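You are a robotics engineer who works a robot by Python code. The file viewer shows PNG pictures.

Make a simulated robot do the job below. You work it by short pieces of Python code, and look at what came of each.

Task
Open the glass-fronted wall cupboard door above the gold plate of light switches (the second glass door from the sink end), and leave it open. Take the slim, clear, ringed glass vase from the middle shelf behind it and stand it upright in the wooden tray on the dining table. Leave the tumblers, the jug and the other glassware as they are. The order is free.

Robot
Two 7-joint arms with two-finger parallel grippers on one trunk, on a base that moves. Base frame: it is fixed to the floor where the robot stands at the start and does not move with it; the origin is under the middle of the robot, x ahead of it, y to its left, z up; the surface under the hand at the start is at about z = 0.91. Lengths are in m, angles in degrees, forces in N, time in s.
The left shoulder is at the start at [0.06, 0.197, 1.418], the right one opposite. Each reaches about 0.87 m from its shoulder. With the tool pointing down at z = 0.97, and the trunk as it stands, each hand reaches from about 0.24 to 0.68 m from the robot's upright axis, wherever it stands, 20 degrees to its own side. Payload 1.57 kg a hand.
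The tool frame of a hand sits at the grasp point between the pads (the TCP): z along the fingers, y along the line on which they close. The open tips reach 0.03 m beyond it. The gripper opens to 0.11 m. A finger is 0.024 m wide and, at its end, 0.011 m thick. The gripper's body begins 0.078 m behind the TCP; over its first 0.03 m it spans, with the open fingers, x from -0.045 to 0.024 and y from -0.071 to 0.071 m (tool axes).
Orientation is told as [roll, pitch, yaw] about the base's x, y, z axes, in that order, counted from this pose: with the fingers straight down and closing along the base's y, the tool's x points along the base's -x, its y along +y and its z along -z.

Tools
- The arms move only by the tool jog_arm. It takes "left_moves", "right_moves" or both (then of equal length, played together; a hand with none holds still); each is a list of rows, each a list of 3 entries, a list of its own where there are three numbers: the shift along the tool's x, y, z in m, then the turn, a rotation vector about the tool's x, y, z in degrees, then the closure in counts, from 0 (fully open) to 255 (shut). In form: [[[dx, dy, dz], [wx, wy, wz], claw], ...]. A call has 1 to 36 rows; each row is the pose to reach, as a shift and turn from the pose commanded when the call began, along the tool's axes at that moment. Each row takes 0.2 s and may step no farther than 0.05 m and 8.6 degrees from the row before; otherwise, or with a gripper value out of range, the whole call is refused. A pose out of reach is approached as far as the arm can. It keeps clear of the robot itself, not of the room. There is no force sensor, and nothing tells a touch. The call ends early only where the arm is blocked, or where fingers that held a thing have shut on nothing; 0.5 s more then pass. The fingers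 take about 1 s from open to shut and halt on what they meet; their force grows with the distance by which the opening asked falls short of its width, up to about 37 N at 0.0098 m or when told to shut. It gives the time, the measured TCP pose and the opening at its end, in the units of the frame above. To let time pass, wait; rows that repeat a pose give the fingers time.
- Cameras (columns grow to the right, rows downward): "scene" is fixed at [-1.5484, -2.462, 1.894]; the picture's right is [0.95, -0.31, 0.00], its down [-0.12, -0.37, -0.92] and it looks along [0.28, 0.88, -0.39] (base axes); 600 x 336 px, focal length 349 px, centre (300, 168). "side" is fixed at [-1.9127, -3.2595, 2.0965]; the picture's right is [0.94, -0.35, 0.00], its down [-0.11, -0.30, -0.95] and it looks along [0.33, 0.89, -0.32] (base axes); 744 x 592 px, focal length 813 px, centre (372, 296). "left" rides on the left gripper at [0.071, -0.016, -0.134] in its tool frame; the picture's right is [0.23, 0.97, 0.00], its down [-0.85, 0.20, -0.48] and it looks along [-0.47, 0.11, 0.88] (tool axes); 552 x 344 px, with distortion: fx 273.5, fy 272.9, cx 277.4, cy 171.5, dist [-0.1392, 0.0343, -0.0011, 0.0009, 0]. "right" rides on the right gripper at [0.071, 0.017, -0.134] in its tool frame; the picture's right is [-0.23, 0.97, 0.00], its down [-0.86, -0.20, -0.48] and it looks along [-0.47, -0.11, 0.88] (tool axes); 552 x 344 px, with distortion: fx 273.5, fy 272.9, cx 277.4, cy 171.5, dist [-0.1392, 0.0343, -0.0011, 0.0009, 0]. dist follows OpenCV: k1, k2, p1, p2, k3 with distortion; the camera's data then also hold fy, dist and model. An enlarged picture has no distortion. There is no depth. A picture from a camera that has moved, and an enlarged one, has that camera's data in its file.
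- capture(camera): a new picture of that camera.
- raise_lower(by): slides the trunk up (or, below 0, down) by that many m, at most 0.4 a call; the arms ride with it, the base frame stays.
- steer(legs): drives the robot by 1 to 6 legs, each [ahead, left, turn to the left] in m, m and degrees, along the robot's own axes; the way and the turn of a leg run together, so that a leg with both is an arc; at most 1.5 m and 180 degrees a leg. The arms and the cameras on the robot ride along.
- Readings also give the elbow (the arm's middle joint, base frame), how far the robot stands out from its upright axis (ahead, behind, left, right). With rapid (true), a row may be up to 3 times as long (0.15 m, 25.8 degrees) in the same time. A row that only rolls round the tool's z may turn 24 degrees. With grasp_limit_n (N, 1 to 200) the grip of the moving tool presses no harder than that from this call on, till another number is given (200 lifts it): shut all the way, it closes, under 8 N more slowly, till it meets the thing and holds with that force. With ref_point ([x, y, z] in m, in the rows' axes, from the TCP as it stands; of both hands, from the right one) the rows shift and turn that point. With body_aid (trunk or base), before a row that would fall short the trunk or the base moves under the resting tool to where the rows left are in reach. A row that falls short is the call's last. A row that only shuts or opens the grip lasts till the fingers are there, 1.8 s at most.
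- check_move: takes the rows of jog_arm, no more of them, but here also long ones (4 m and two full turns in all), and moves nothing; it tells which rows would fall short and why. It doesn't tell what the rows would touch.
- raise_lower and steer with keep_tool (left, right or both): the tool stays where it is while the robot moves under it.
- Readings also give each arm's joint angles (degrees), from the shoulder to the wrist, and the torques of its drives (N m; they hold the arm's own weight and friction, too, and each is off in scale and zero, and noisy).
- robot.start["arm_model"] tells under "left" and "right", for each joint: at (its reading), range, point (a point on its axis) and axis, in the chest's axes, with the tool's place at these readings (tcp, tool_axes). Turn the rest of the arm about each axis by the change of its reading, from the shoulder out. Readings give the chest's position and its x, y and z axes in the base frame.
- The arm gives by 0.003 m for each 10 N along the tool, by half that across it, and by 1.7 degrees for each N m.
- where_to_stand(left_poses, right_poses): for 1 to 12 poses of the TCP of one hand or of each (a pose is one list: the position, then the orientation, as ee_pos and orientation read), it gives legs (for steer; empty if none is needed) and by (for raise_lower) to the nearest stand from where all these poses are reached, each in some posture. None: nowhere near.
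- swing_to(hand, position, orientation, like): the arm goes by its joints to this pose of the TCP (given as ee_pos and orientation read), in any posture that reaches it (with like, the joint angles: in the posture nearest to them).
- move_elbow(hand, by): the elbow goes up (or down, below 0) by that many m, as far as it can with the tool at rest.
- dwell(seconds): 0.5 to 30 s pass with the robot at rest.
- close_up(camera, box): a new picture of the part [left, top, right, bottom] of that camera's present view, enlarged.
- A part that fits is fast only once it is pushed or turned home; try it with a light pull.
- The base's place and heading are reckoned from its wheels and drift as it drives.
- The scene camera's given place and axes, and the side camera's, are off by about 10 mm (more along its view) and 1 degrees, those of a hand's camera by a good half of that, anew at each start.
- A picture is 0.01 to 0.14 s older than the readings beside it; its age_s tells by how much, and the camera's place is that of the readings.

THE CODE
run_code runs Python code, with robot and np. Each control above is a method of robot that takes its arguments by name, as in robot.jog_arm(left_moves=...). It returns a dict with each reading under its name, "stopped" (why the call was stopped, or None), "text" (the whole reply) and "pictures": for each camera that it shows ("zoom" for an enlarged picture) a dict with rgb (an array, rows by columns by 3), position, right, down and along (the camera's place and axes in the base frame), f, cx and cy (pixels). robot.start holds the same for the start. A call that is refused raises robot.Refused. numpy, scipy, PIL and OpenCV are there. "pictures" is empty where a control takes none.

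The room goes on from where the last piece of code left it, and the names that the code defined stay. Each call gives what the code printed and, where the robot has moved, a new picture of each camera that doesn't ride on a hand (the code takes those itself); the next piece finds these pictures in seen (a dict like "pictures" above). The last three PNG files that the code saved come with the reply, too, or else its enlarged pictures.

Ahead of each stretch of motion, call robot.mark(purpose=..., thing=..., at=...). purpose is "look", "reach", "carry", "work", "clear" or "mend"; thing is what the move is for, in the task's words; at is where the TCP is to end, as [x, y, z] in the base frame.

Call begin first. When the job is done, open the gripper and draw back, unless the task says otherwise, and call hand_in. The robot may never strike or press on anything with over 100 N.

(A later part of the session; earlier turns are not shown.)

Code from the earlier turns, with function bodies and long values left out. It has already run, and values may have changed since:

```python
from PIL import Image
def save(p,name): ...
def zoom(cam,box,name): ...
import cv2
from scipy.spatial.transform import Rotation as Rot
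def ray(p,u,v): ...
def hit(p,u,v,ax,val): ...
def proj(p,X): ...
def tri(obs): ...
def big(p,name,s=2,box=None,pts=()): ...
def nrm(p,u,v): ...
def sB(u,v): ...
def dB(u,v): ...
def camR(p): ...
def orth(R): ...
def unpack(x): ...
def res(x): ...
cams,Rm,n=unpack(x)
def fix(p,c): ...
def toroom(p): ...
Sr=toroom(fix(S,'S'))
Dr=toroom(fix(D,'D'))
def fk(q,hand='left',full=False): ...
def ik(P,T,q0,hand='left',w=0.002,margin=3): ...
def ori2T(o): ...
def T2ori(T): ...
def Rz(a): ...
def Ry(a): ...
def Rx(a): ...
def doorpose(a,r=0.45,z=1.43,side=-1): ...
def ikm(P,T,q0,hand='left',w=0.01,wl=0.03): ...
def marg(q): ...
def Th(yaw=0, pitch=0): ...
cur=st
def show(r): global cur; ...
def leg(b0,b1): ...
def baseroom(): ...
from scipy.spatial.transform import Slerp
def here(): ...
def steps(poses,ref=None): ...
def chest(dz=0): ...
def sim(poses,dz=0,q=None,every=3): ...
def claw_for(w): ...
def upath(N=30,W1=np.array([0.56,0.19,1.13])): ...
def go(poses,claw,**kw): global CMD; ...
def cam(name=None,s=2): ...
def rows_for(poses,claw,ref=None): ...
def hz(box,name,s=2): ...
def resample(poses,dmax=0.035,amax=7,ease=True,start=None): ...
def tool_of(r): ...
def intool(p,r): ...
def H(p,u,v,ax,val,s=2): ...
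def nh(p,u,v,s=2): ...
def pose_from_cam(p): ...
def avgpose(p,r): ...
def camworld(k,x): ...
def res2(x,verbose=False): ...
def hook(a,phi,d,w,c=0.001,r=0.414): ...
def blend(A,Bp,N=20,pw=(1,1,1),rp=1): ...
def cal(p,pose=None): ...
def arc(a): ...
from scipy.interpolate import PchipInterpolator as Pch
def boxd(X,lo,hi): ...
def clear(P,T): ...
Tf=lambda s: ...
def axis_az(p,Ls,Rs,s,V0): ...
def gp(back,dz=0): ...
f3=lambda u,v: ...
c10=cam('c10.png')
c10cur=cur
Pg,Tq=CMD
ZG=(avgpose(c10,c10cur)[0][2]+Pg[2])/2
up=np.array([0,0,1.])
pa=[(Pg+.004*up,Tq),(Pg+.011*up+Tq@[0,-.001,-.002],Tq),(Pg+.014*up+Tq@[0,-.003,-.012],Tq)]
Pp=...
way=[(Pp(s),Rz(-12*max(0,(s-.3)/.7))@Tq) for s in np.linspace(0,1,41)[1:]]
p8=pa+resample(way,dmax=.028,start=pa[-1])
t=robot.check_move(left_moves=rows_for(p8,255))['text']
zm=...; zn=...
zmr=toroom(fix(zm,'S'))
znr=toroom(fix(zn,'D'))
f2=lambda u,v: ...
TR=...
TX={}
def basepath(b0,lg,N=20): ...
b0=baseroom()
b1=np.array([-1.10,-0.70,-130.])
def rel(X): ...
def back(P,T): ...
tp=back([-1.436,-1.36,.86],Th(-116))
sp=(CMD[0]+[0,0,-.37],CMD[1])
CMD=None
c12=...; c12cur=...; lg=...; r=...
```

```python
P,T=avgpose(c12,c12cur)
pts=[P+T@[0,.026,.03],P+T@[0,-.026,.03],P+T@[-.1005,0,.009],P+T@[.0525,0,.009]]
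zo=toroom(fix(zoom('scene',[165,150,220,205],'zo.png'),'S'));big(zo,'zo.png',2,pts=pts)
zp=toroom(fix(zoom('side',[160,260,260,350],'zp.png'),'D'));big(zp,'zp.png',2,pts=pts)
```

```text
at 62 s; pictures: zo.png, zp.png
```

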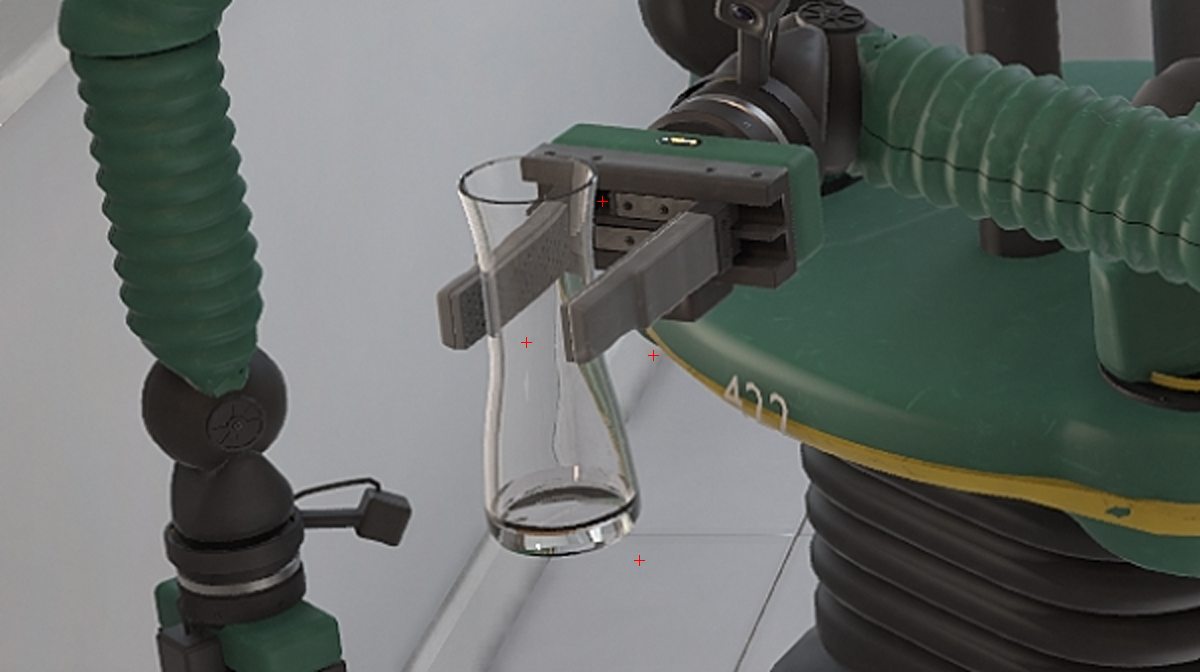

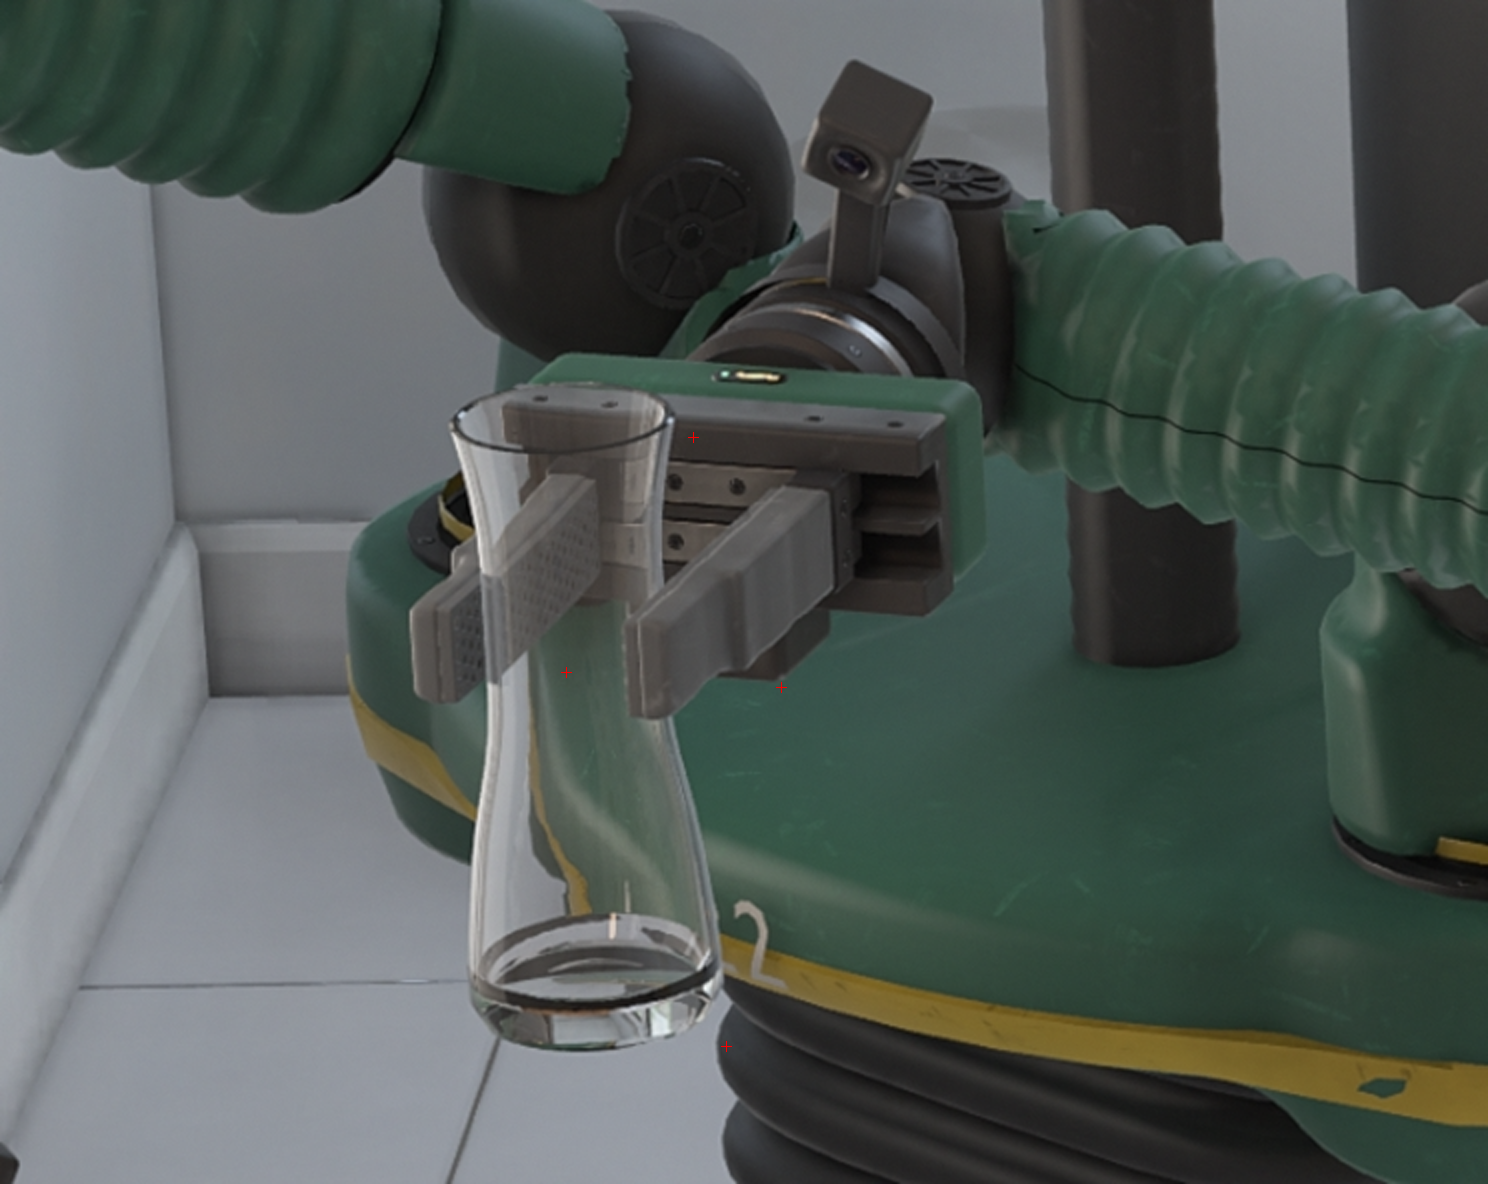

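```python
offs=[]
for a,b,X in [((528,180),(562,419),pts[3]),((447,321),(428,658),pts[0]),((574,334),(646,670),pts[1]),((756,175),(894,424),P+T@[.024,-.0447,-.0877]),((551,154),(541,399),P+T@[.024,.0447,-.0877])]:
    Y,e=tri([(zo,*f2(*a)),(zp,*f2(*b))]);offs.append(Y-X);print(Y,Y-X,e)
OFF=np.mean(offs,0);print(OFF)
print('base front',tri([(zo,*f2(558,556)),(zp,*f2(592,1050))]),P[2]+OFF[2])
TC=(TX['farL']+TX['farR']+TX['nearL']+TX['nearRb'])/4;print(TC)
CMD=(P,T);Tp=Rz(-12)@T
Tp=Rz(-115+22)@Tq
PL=np.r_[(TC-OFF-.009*Tp[:,2])[:2],0.755+0.1005-OFF[2]];print(PL)
A_,B_,C_=P,PL+[0,0,.17],PL+[0,0,.025];sl=Slerp([0,1],Rot.from_matrix([T,Tp]))
p9=resample([((1-s)**2*A_+2*s*(1-s)*B_+s*s*C_,sl(min(1,s*1.2)).as_matrix()) for s in np.linspace(0,1,31)[1:]],dmax=.028)
sim(p9+[(PL,Tp),(PL+Tp@[.02,0,-.1],Tp)],every=5);t=robot.check_move(left_moves=rows_for(p9+[(PL-[0,0,.008],Tp),(PL+Tp@[.005,0,-.06],Tp),(PL+Tp@[.08,0,-.15],Tp)],255))['text'];print(t)
if 'would fall' not in t and abs(OFF[2])<.012:
    robot.mark(purpose='carry',thing='slim, clear, ringed glass vase',at=(Rm@PL).tolist())
    go(p9,255);c13=cam('c13.png');c13cur=cur
    zq=toroom(fix(zoom('scene',[115,225,195,290],'zq.png'),'S'));big(zq,'zq.png',2);zr=toroom(fix(zoom('side',[85,390,195,480],'zr.png'),'D'));big(zr,'zr.png',2)
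```

```text
[-1.2622 -1.2562  1.2716] [-0.0335  0.0232 -0.0019] [array([0.6, 1.3]), array([-0.9, -2.2])]
[-1.2948 -1.2706  1.2179] [-0.0359  0.0234 -0.0031] [array([0.9, 1.8]), array([-1.4, -3. ])]
[-1.2422 -1.2858  1.2195] [-0.034   0.0198 -0.0013] [array([0.8, 1.6]), array([-1.3, -2.6])]
[-1.1943 -1.1771  1.2424] [-0.0307  0.018  -0.0024] [array([0.6, 1.2]), array([-0.9, -2. ])]
[-1.2813 -1.158   1.2435] [-0.0307  0.017  -0.0015] [array([0.5, 1.3]), array([-0.9, -2.2])]
[-0.033   0.0203 -0.002 ]
base front (array([-1.2618, -1.2736,  1.1185]), [array([0.6, 0.9]), array([-1. , -1.5])]) 1.2188936975398188
[-1.4411 -1.3714  0.7792]
[-1.4044 -1.3835  0.8575]
4 [ 66.  89.  94. 130.   4. -88.  87.] 0.0 tcp [-1.3  -1.32  1.13] wr [-1.23 -1.08  1.13] el [-0.92 -1.13  1.12]
9 [ 57.  98.  81. 112. -12. -76.  96.] 0.0 tcp [-1.37 -1.36  1.02] wr [-1.28 -1.13  1.02] el [-0.97 -1.13  1.06]
14 [ 50. 109.  71.  92. -28. -65. 109.] 0.0 tcp [-1.4  -1.38  0.9 ] wr [-1.3  -1.16  0.9 ] el [-1.01 -1.12  1.  ]
17 [ 58. 112.  62. 111. -34. -79. 106.] 0.0 tcp [-1.36 -1.29  0.88] wr [-1.26 -1.07  0.88] el [-0.97 -1.11  0.98]
every row is in reach
stopped None clock 65.7
L room [-1.4056 -1.3859  0.8827] w 0.0409 q [50.0, 109.7, 70.3, 90.9, -30.4, -64.9, 110.1]
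axes [[-0.003, 0.006, 1.0], [-0.909, 0.418, -0.005], [-0.418, -0.909, 0.004]]
tq [1.19, -15.34, 9.29, 2.52, -1.38, -0.5, -0.05] elbow [-1.0164 -1.1203  0.9934]
base room [-1.1436 -0.6571] -130.1837431514489 chest z 1.1082 R [-1.5811 -0.7524  0.6894]
at 66 s; pictures: scene, side, c13.png, zq.png, zr.png
```

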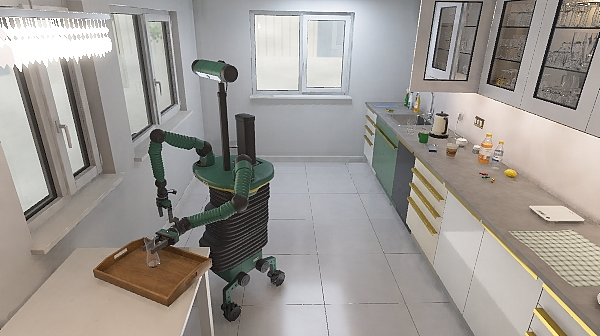

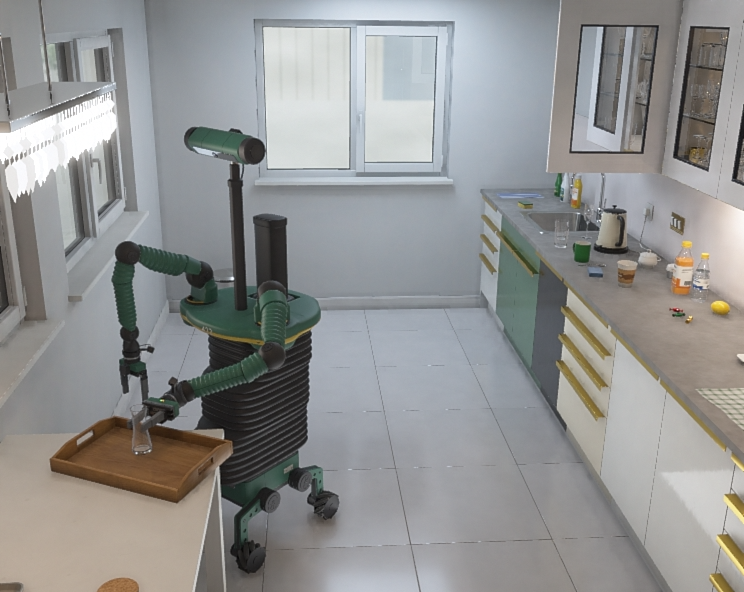

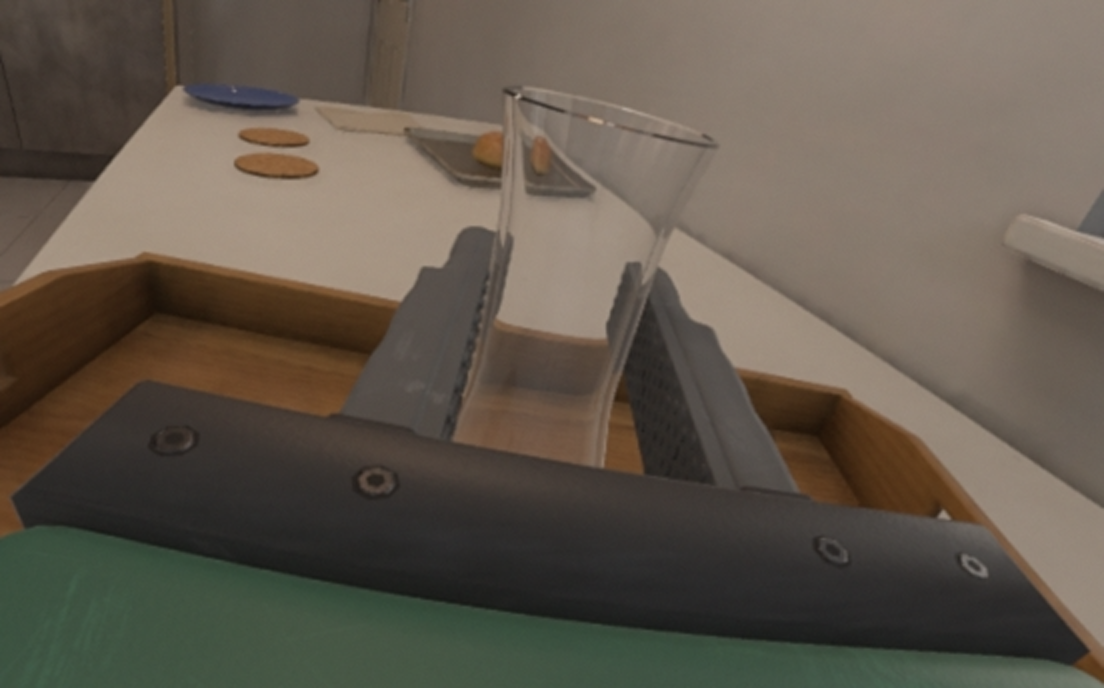

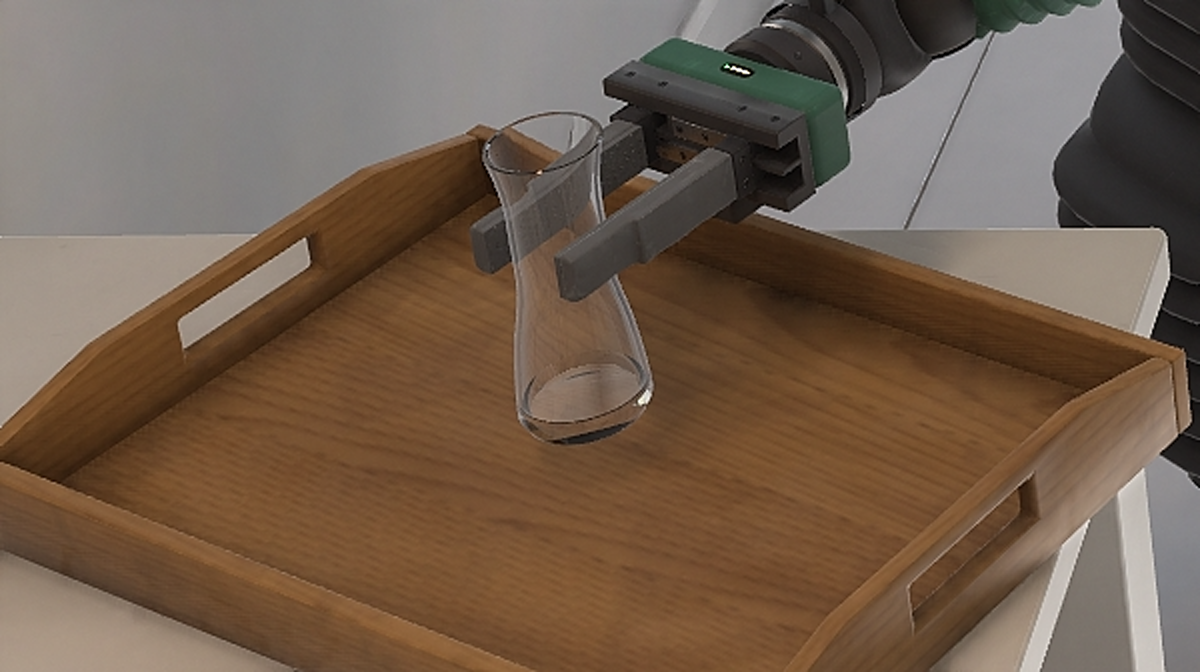

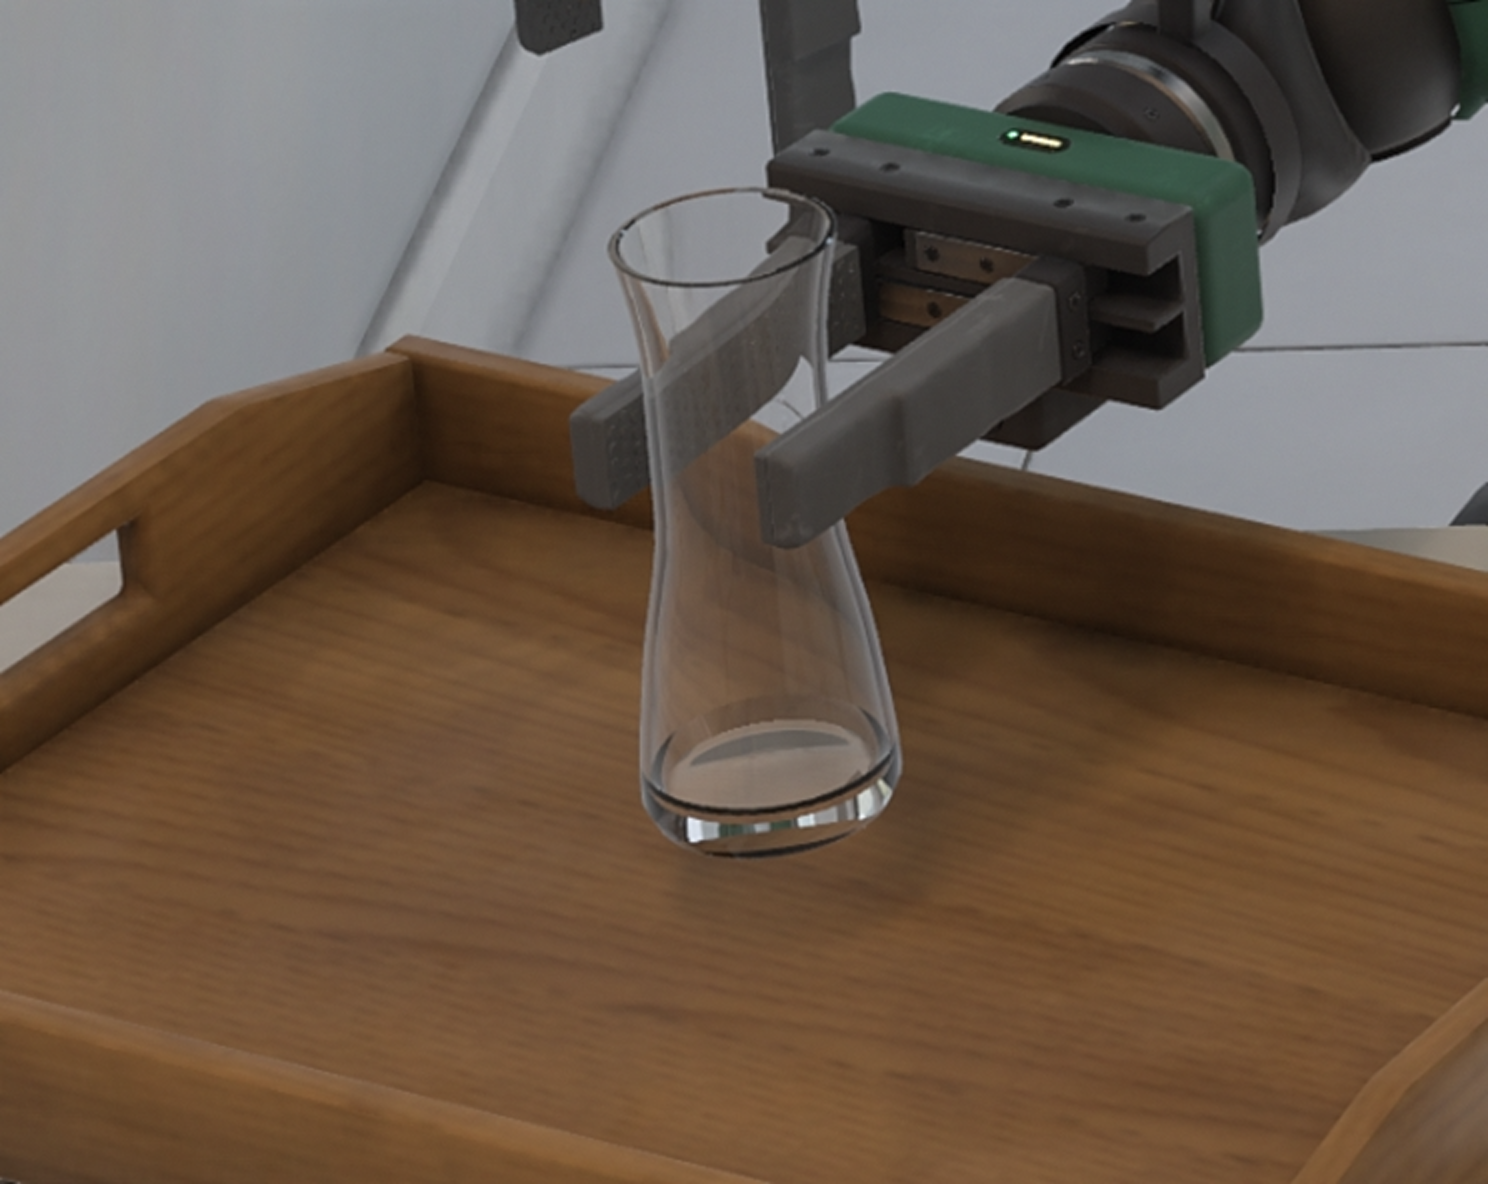

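```python
P,T=avgpose(c13,c13cur);print(P)
for a,b,X in [((543,142),(723,236),P+T@[.0525,0,.009]),((776,118),(1136,217),P+T@[.024,-.0447,-.0877]),((630,74),(820,152),P+T@[.024,.0447,-.0877]),((580,443),(765,857),P+T@[-.1005,0,.03]),((494,191),(428,478),np.zeros(3)),((481,123),(409,334),np.zeros(3))]:
    Y,e=tri([(zq,*f2(*a)),(zr,*f2(*b))]);print(Y,Y-X,e)
h13=cal(c13,(P,T))
for z in (.752,.757,.762):
    a,b=H(h13,156,313,2,z),H(h13,818,434,2,z);print(z,a+OFF,b+OFF,np.linalg.norm(a-b))
for z in (.787,.792,.797):
    a,b=H(h13,146,252,2,z),H(h13,846,389,2,z);print(z,a+OFF,b+OFF,np.linalg.norm(a-b))
print(np.linalg.norm(TX['nearLb']-TX['nearRb']),np.linalg.norm(TX['farL']-TX['farR']))
```

```text
[-1.4055 -1.3855  0.8825]
[-1.4447 -1.3625  0.9318] [-0.0353  0.0308 -0.0032] [array([1.1, 1.4]), array([-2.1, -2.7])]
[-1.3616 -1.2968  0.9012] [-0.0333  0.0274 -0.0051] [array([1. , 1.1]), array([-1.9, -2.3])]
[-1.4436 -1.2592  0.9021] [-0.034   0.0278 -0.0037] [array([1. , 1.3]), array([-2. , -2.6])]
[-1.4435 -1.3808  0.7763] [-0.0258  0.0326 -0.0058] [array([0.7, 0.7]), array([-1.4, -1.4])]
[-1.5777 -1.1354  0.7497] [-1.5777 -1.1354  0.7497] [array([0.7, 0.9]), array([-1.5, -1.9])]
[-1.5802 -1.1308  0.7893] [-1.5802 -1.1308  0.7893] [array([0.9, 1.2]), array([-1.8, -2.5])]
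0.752 [-1.2953 -1.6106  0.75  ] [-1.7123 -1.4299  0.75  ] 0.45447012561561106
0.757 [-1.2973 -1.6015  0.755 ] [-1.7036 -1.4255  0.755 ] 0.4427484691656911
0.762 [-1.2993 -1.5924  0.76  ] [-1.6948 -1.421   0.76  ] 0.43102681271577137
0.787 [-1.2908 -1.6265  0.785 ] [-1.7254 -1.4352  0.785 ] 0.4748024983996184
0.792 [-1.2934 -1.6149  0.79  ] [-1.7142 -1.4296  0.79  ] 0.4598583661599111
0.797 [-1.2959 -1.6033  0.795 ] [-1.7031 -1.4239  0.795 ] 0.44491423392020374
0.45717791106738953 0.4536203909834674
at 66 s; pictures: none, as the robot has not moved
```

```python
Pc,Tc=CMD
go([(Pc-[0,0,d],Tc) for d in (.005,.012,.018,.022,.0245,.026)],255)
c14=cam('c14.png');print(pose_from_cam(c14)[0])
zr2=toroom(fix(zoom('side',[85,390,195,480],'zr.png'),'D'));big(zr2,'zr.png',2)
```

```text
stopped None clock 67.2
L room [-1.4048 -1.3838  0.8555] w 0.0409 q [48.9, 112.1, 68.8, 87.4, -33.4, -64.5, 112.8]
axes [[-0.003, 0.006, 1.0], [-0.909, 0.416, -0.006], [-0.416, -0.909, 0.004]]
tq [0.4, -14.57, 9.14, 2.58, -1.49, -0.75, -0.06] elbow [-1.0192 -1.1155  0.981 ]
base room [-1.1436 -0.6571] -130.1837431514489 chest z 1.1081 R [-1.5811 -0.7524  0.6894]
[-1.4036 -1.3847  0.8573]
at 67 s; pictures: scene, side, c14.png, zr.png
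```

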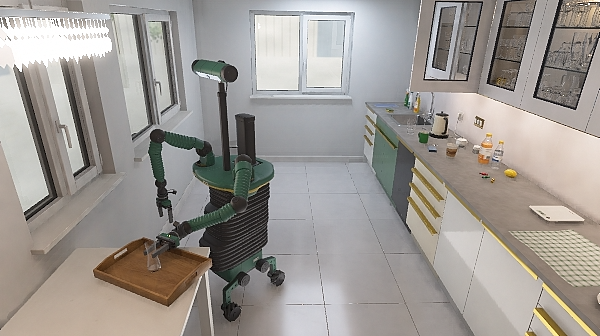

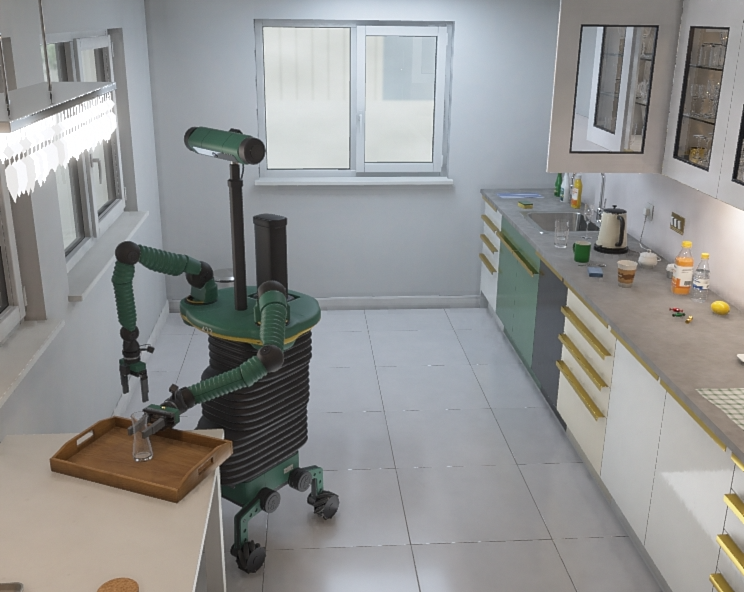

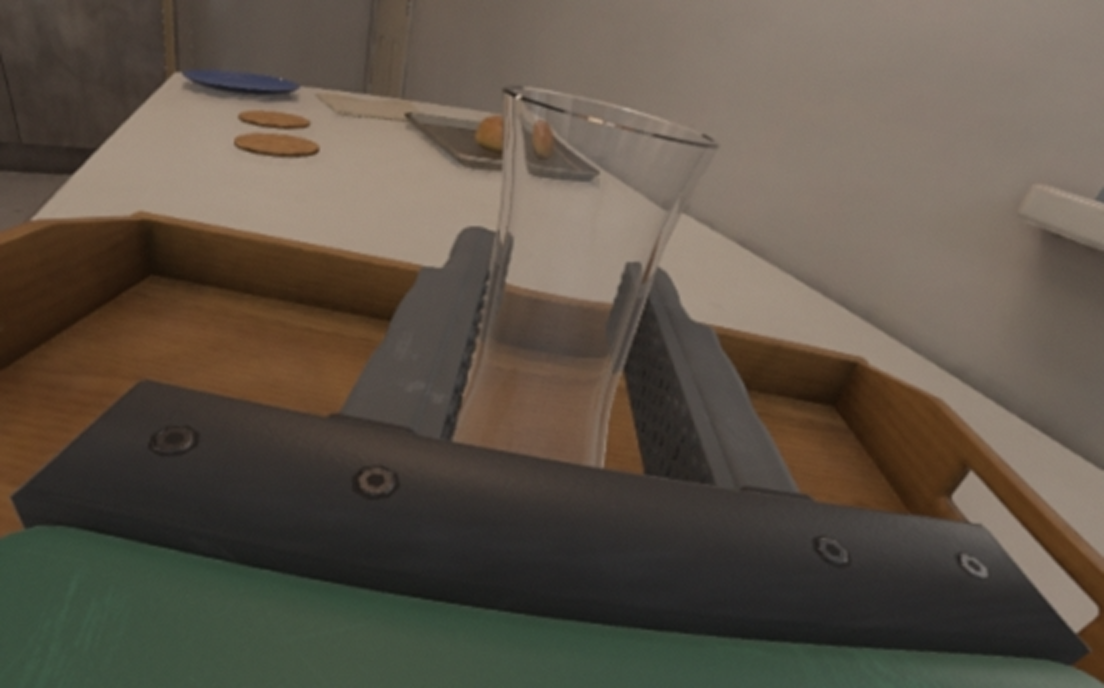

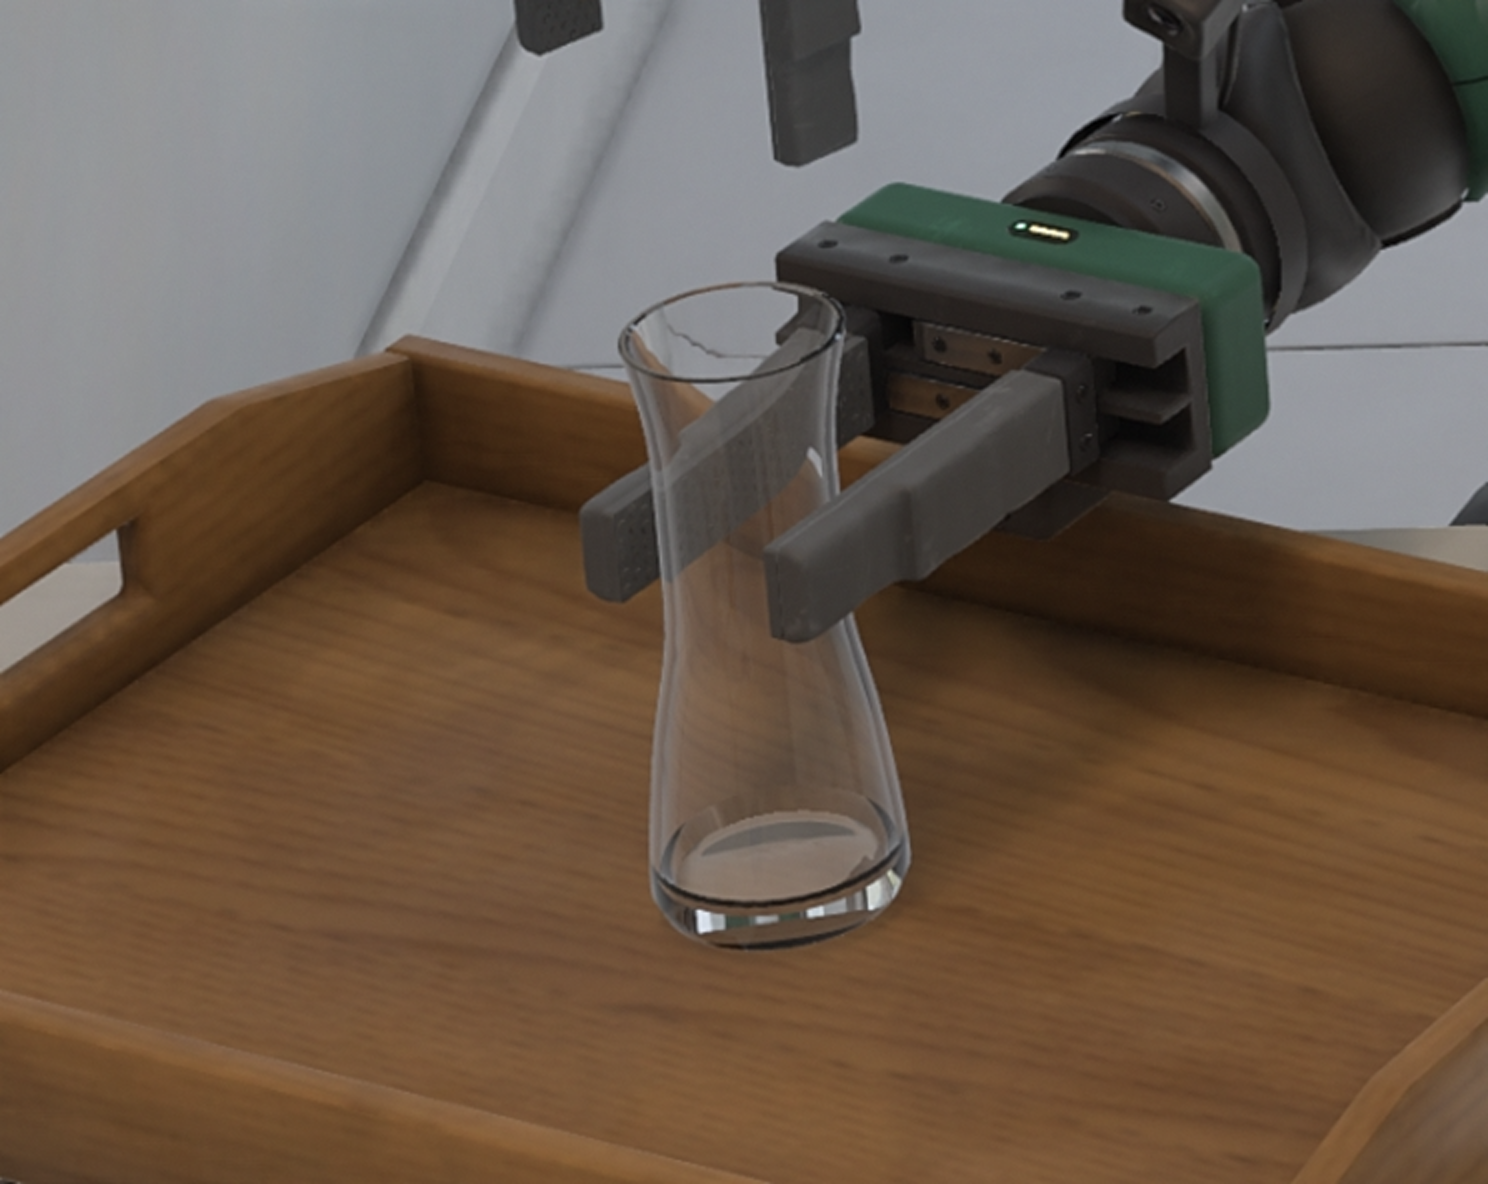

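```python
go([(Pc-[0,0,d],Tc) for d in (.027,.028)],255)
c15=cam('c15.png');print(pose_from_cam(c15)[0])
zr3=toroom(fix(zoom('side',[85,390,195,480],'zr.png'),'D'))
def shift(a,b,box):
    x0,y0,x1,y1=box;ga,gb=[cv2.cvtColor(np.asarray(p['rgb']).astype(np.uint8),cv2.COLOR_RGB2GRAY) for p in (a,b)]
    up_=lambda im:cv2.resize(im,None,fx=6,fy=6,interpolation=cv2.INTER_CUBIC)
    m=cv2.matchTemplate(up_(gb[y0-10:y1+10,x0-10:x1+10]),up_(ga[y0:y1,x0:x1]),cv2.TM_CCOEFF_NORMED);return np.array(cv2.minMaxLoc(m)[3])/6-10
print('px (1.8 px/mm) base',shift(zr2,zr3,(340,435,445,470)),'body',shift(zr2,zr3,(450,105,620,220)),'wrist',shift(zr2,zr3,(560,15,700,100)))
```

```text
stopped None clock 68.0
L room [-1.4041 -1.3844  0.8549] w 0.0409 q [48.8, 112.2, 68.7, 87.1, -33.7, -64.4, 113.1]
axes [[-0.003, 0.006, 1.0], [-0.909, 0.416, -0.005], [-0.416, -0.909, 0.005]]
tq [0.98, -14.69, 8.73, 2.85, -1.43, -0.57, -0.07] elbow [-1.0203 -1.1116  0.9779]
base room [-1.1436 -0.6571] -130.1837431514489 chest z 1.1082 R [-1.5811 -0.7524  0.6894]
[-1.4044 -1.3835  0.8559]
px (1.8 px/mm) base [0.6667 3.5   ] body [0.6667 3.5   ] wrist [0.5 3.5]
at 68 s; pictures: scene, side, c15.png, zr.png
```

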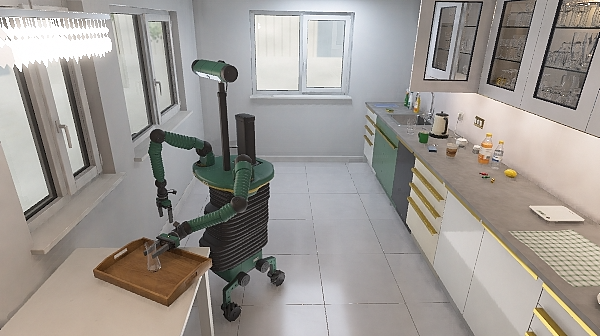

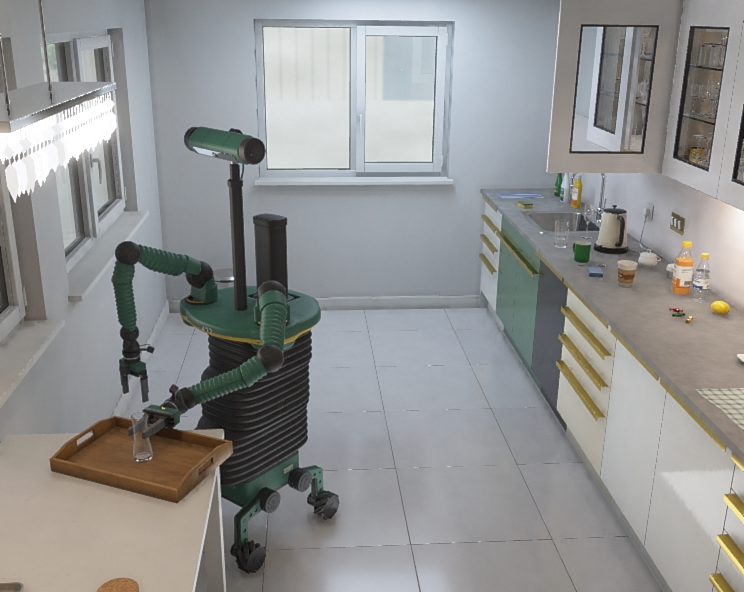

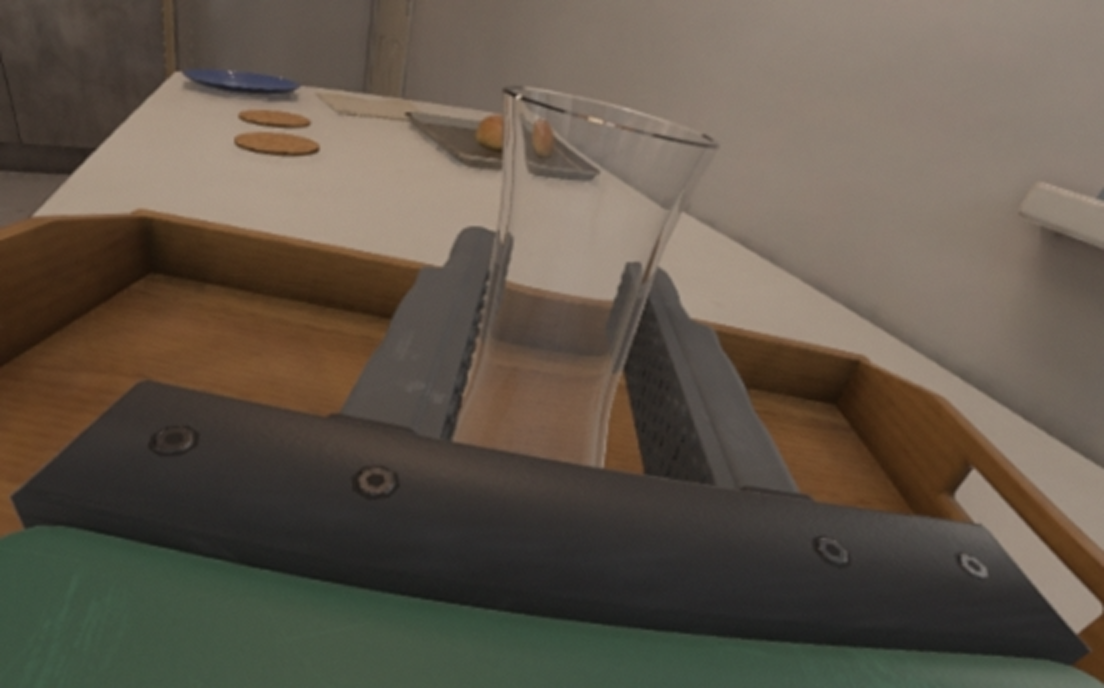

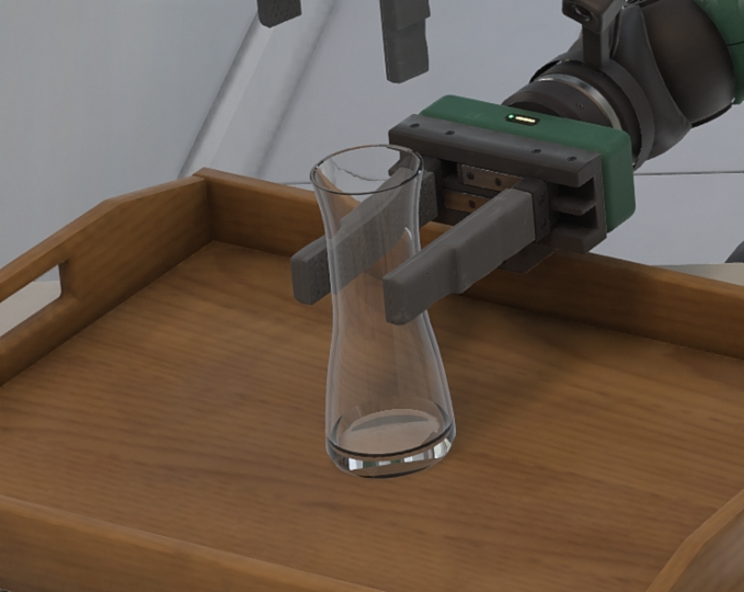

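```python
P13,T13=avgpose(c13,c13cur);h15=cal(c15,(P13-[0,0,.028],T13))
print(tri([(h13,*f2(156,313)),(h15,*f2(152,273))]),tri([(h13,*f2(818,434)),(h15,*f2(837,404))]))
ctr=np.array([-1.2622,-1.2562,1.2716])
im=cv2.resize(np.asarray(zp['rgb']).astype(np.uint8),None,fx=5,fy=5,interpolation=cv2.INTER_CUBIC)
d0=np.array(f2(562,419))-proj(zp,ctr)
for hh,rr_,col in [(0,.026,(255,0,0)),(.150,.025,(255,0,0)),(.153,.025,(0,255,0))]:
    for t in np.linspace(0,2*np.pi,30):
        u,v=(proj(zp,ctr+[rr_*np.cos(t),rr_*np.sin(t),-hh])+d0+.5)*5;cv2.circle(im,(int(u),int(v)),2,col,-1)
Image.fromarray(im[2200:2750,1100:1900]).save('base.png')
zs=zoom('scene',[140,252,168,274],'zs.png');big(zs,'zs.png',2)
```

```text
(array([-1.2626, -1.6317,  0.7516]), [array([ 0.3, -0. ]), array([-0.4,  0. ])]) (array([-1.6838, -1.4519,  0.7496]), [array([0.3, 0.2]), array([-0.3, -0.2])])
at 68 s; pictures: base.png, zs.png
```

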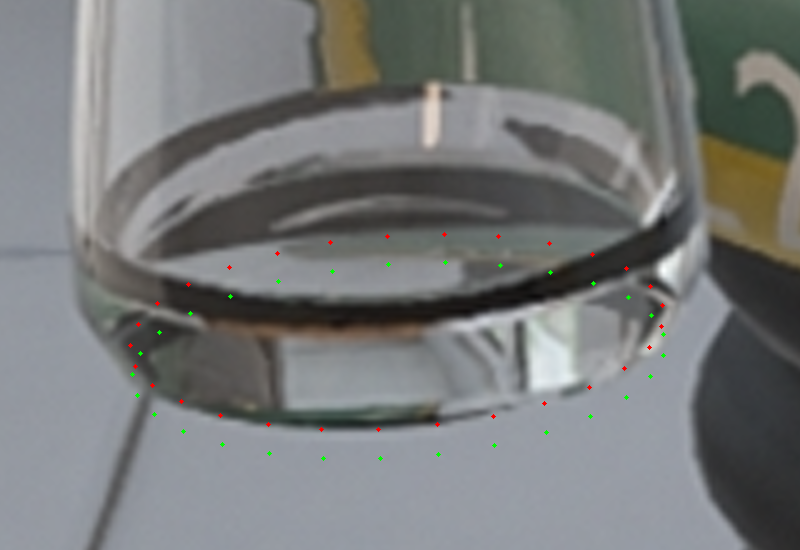

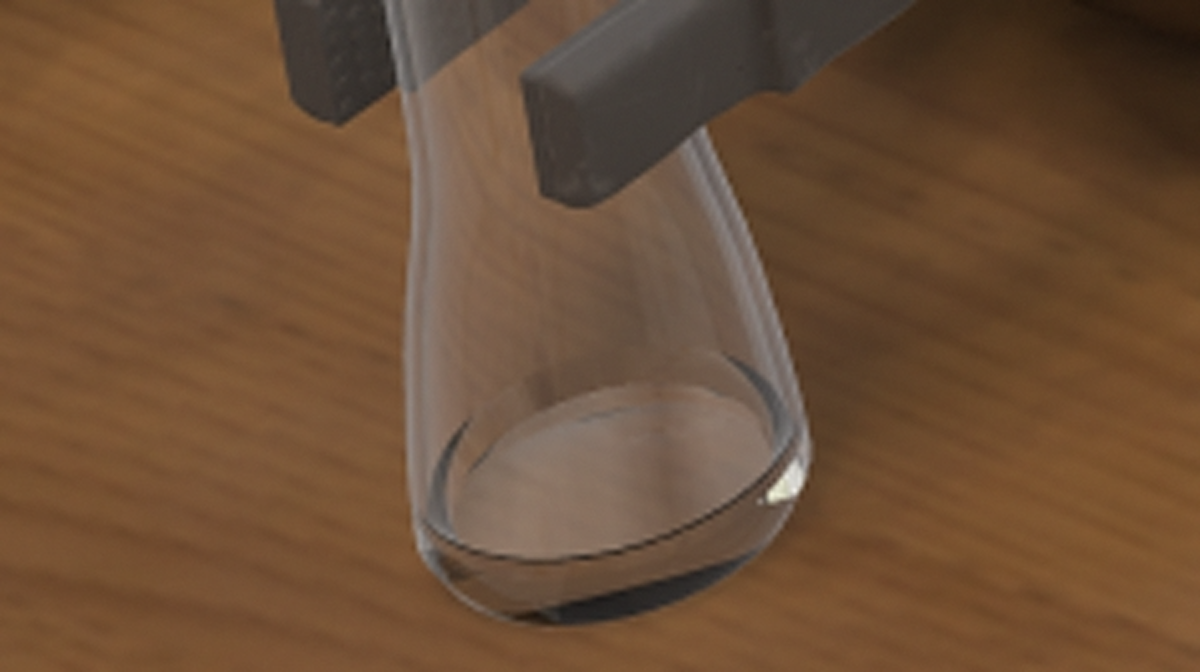

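```python
go([(Pc-[0,0,d],Tc) for d in (.0295,.0307,.0315)],255)
zr4=toroom(fix(zoom('side',[85,390,195,480],'zr.png'),'D'))
print('px (1.75 px/mm; free=6.1) base',shift(zr3,zr4,(340,438,445,473)),'body',shift(zr3,zr4,(450,108,620,223)),'wrist',shift(zr3,zr4,(560,18,700,100)))
```

```text
stopped None clock 68.8
L room [-1.4041 -1.3844  0.8548] w 0.0409 q [48.7, 112.3, 68.8, 86.7, -33.7, -64.2, 113.3]
axes [[-0.002, 0.007, 1.0], [-0.908, 0.419, -0.005], [-0.419, -0.908, 0.005]]
tq [-0.22, -10.94, 6.06, 2.26, -0.19, 0.29, -0.04] elbow [-1.0207 -1.1147  0.9803]
base room [-1.1436 -0.6571] -130.1837431514489 chest z 1.1076 R [-1.581  -0.7521  0.6895]
px (1.75 px/mm; free=6.1) base [0.1667 0.    ] body [0.     0.1667] wrist [0.     0.3333]
at 69 s; pictures: scene, side, zr.png
```

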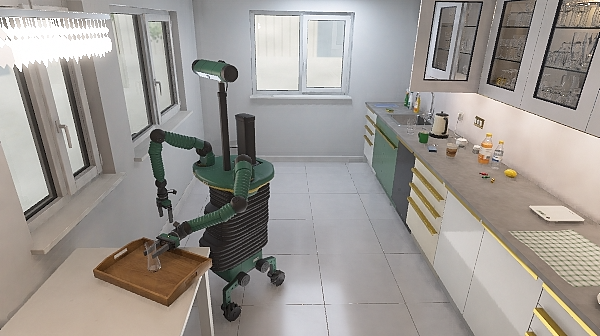

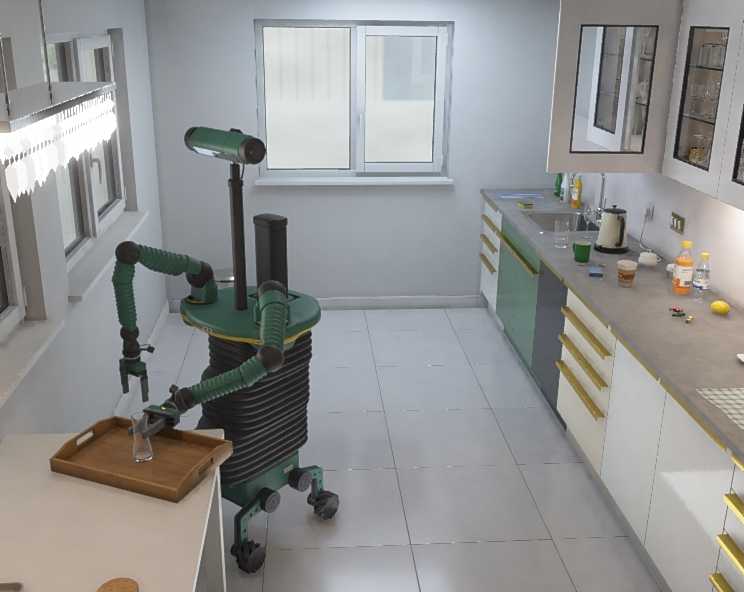

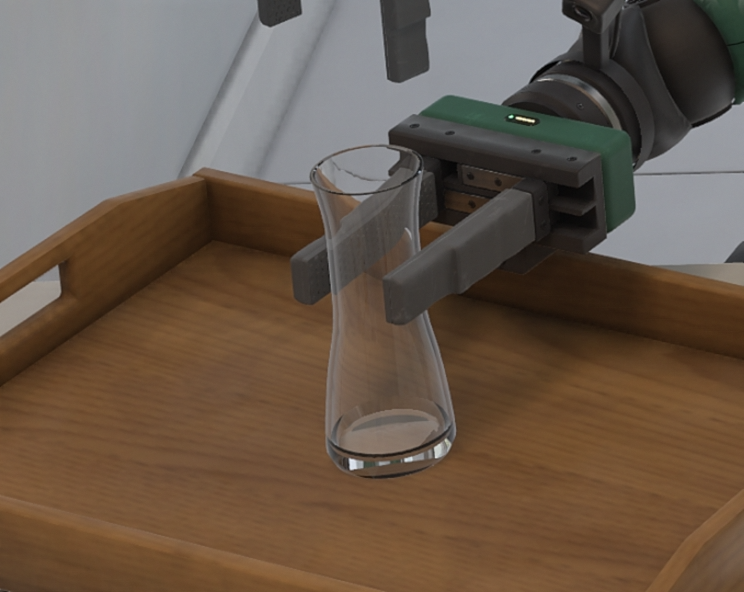

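```python
Pr=Pc-[0,0,.0285]
Pp=Pch([0,.35,1],[Pr,Pr+Tc@[.012,0,-.065],Pr+Tc@[.10,0,-.17]])
ret=resample([(Pp(s),Tc) for s in np.linspace(0,1,21)[1:]],dmax=.028,start=(Pr,Tc))
robot.mark(purpose='clear',thing='slim, clear, ringed glass vase',at=(Rm@ret[-1][0]).tolist())
print(robot.check_move(left_moves=rows_for([(Pr,Tc)]+ret,0))['text'])
go([(Pr,Tc),(Pr,Tc)]+ret,[claw_for(.045),claw_for(.075)]+[0]*len(ret))
c16=cam('c16.png')
zt=zoom('side',[40,370,245,530],'zt.png');zu=zoom('side',[530,0,744,330],'zu.png')
```

```text
every row is in reach
stopped None clock 72.2
L room [-1.3344 -1.2301  0.9547] w 0.11 q [64.1, 107.9, 64.9, 133.5, -30.2, -90.3, 94.4]
axes [[-0.003, 0.0, 1.0], [-0.909, 0.418, -0.003], [-0.418, -0.909, -0.001]]
tq [0.45, -9.26, 7.5, 3.41, -1.33, -0.1, -0.06] elbow [-0.9414 -1.1093  0.998 ]
base room [-1.1436 -0.6571] -130.1837431514489 chest z 1.1075 R [-1.581  -0.7523  0.6895]
at 72 s; pictures: scene, side, c16.png, zt.png, zu.png
```

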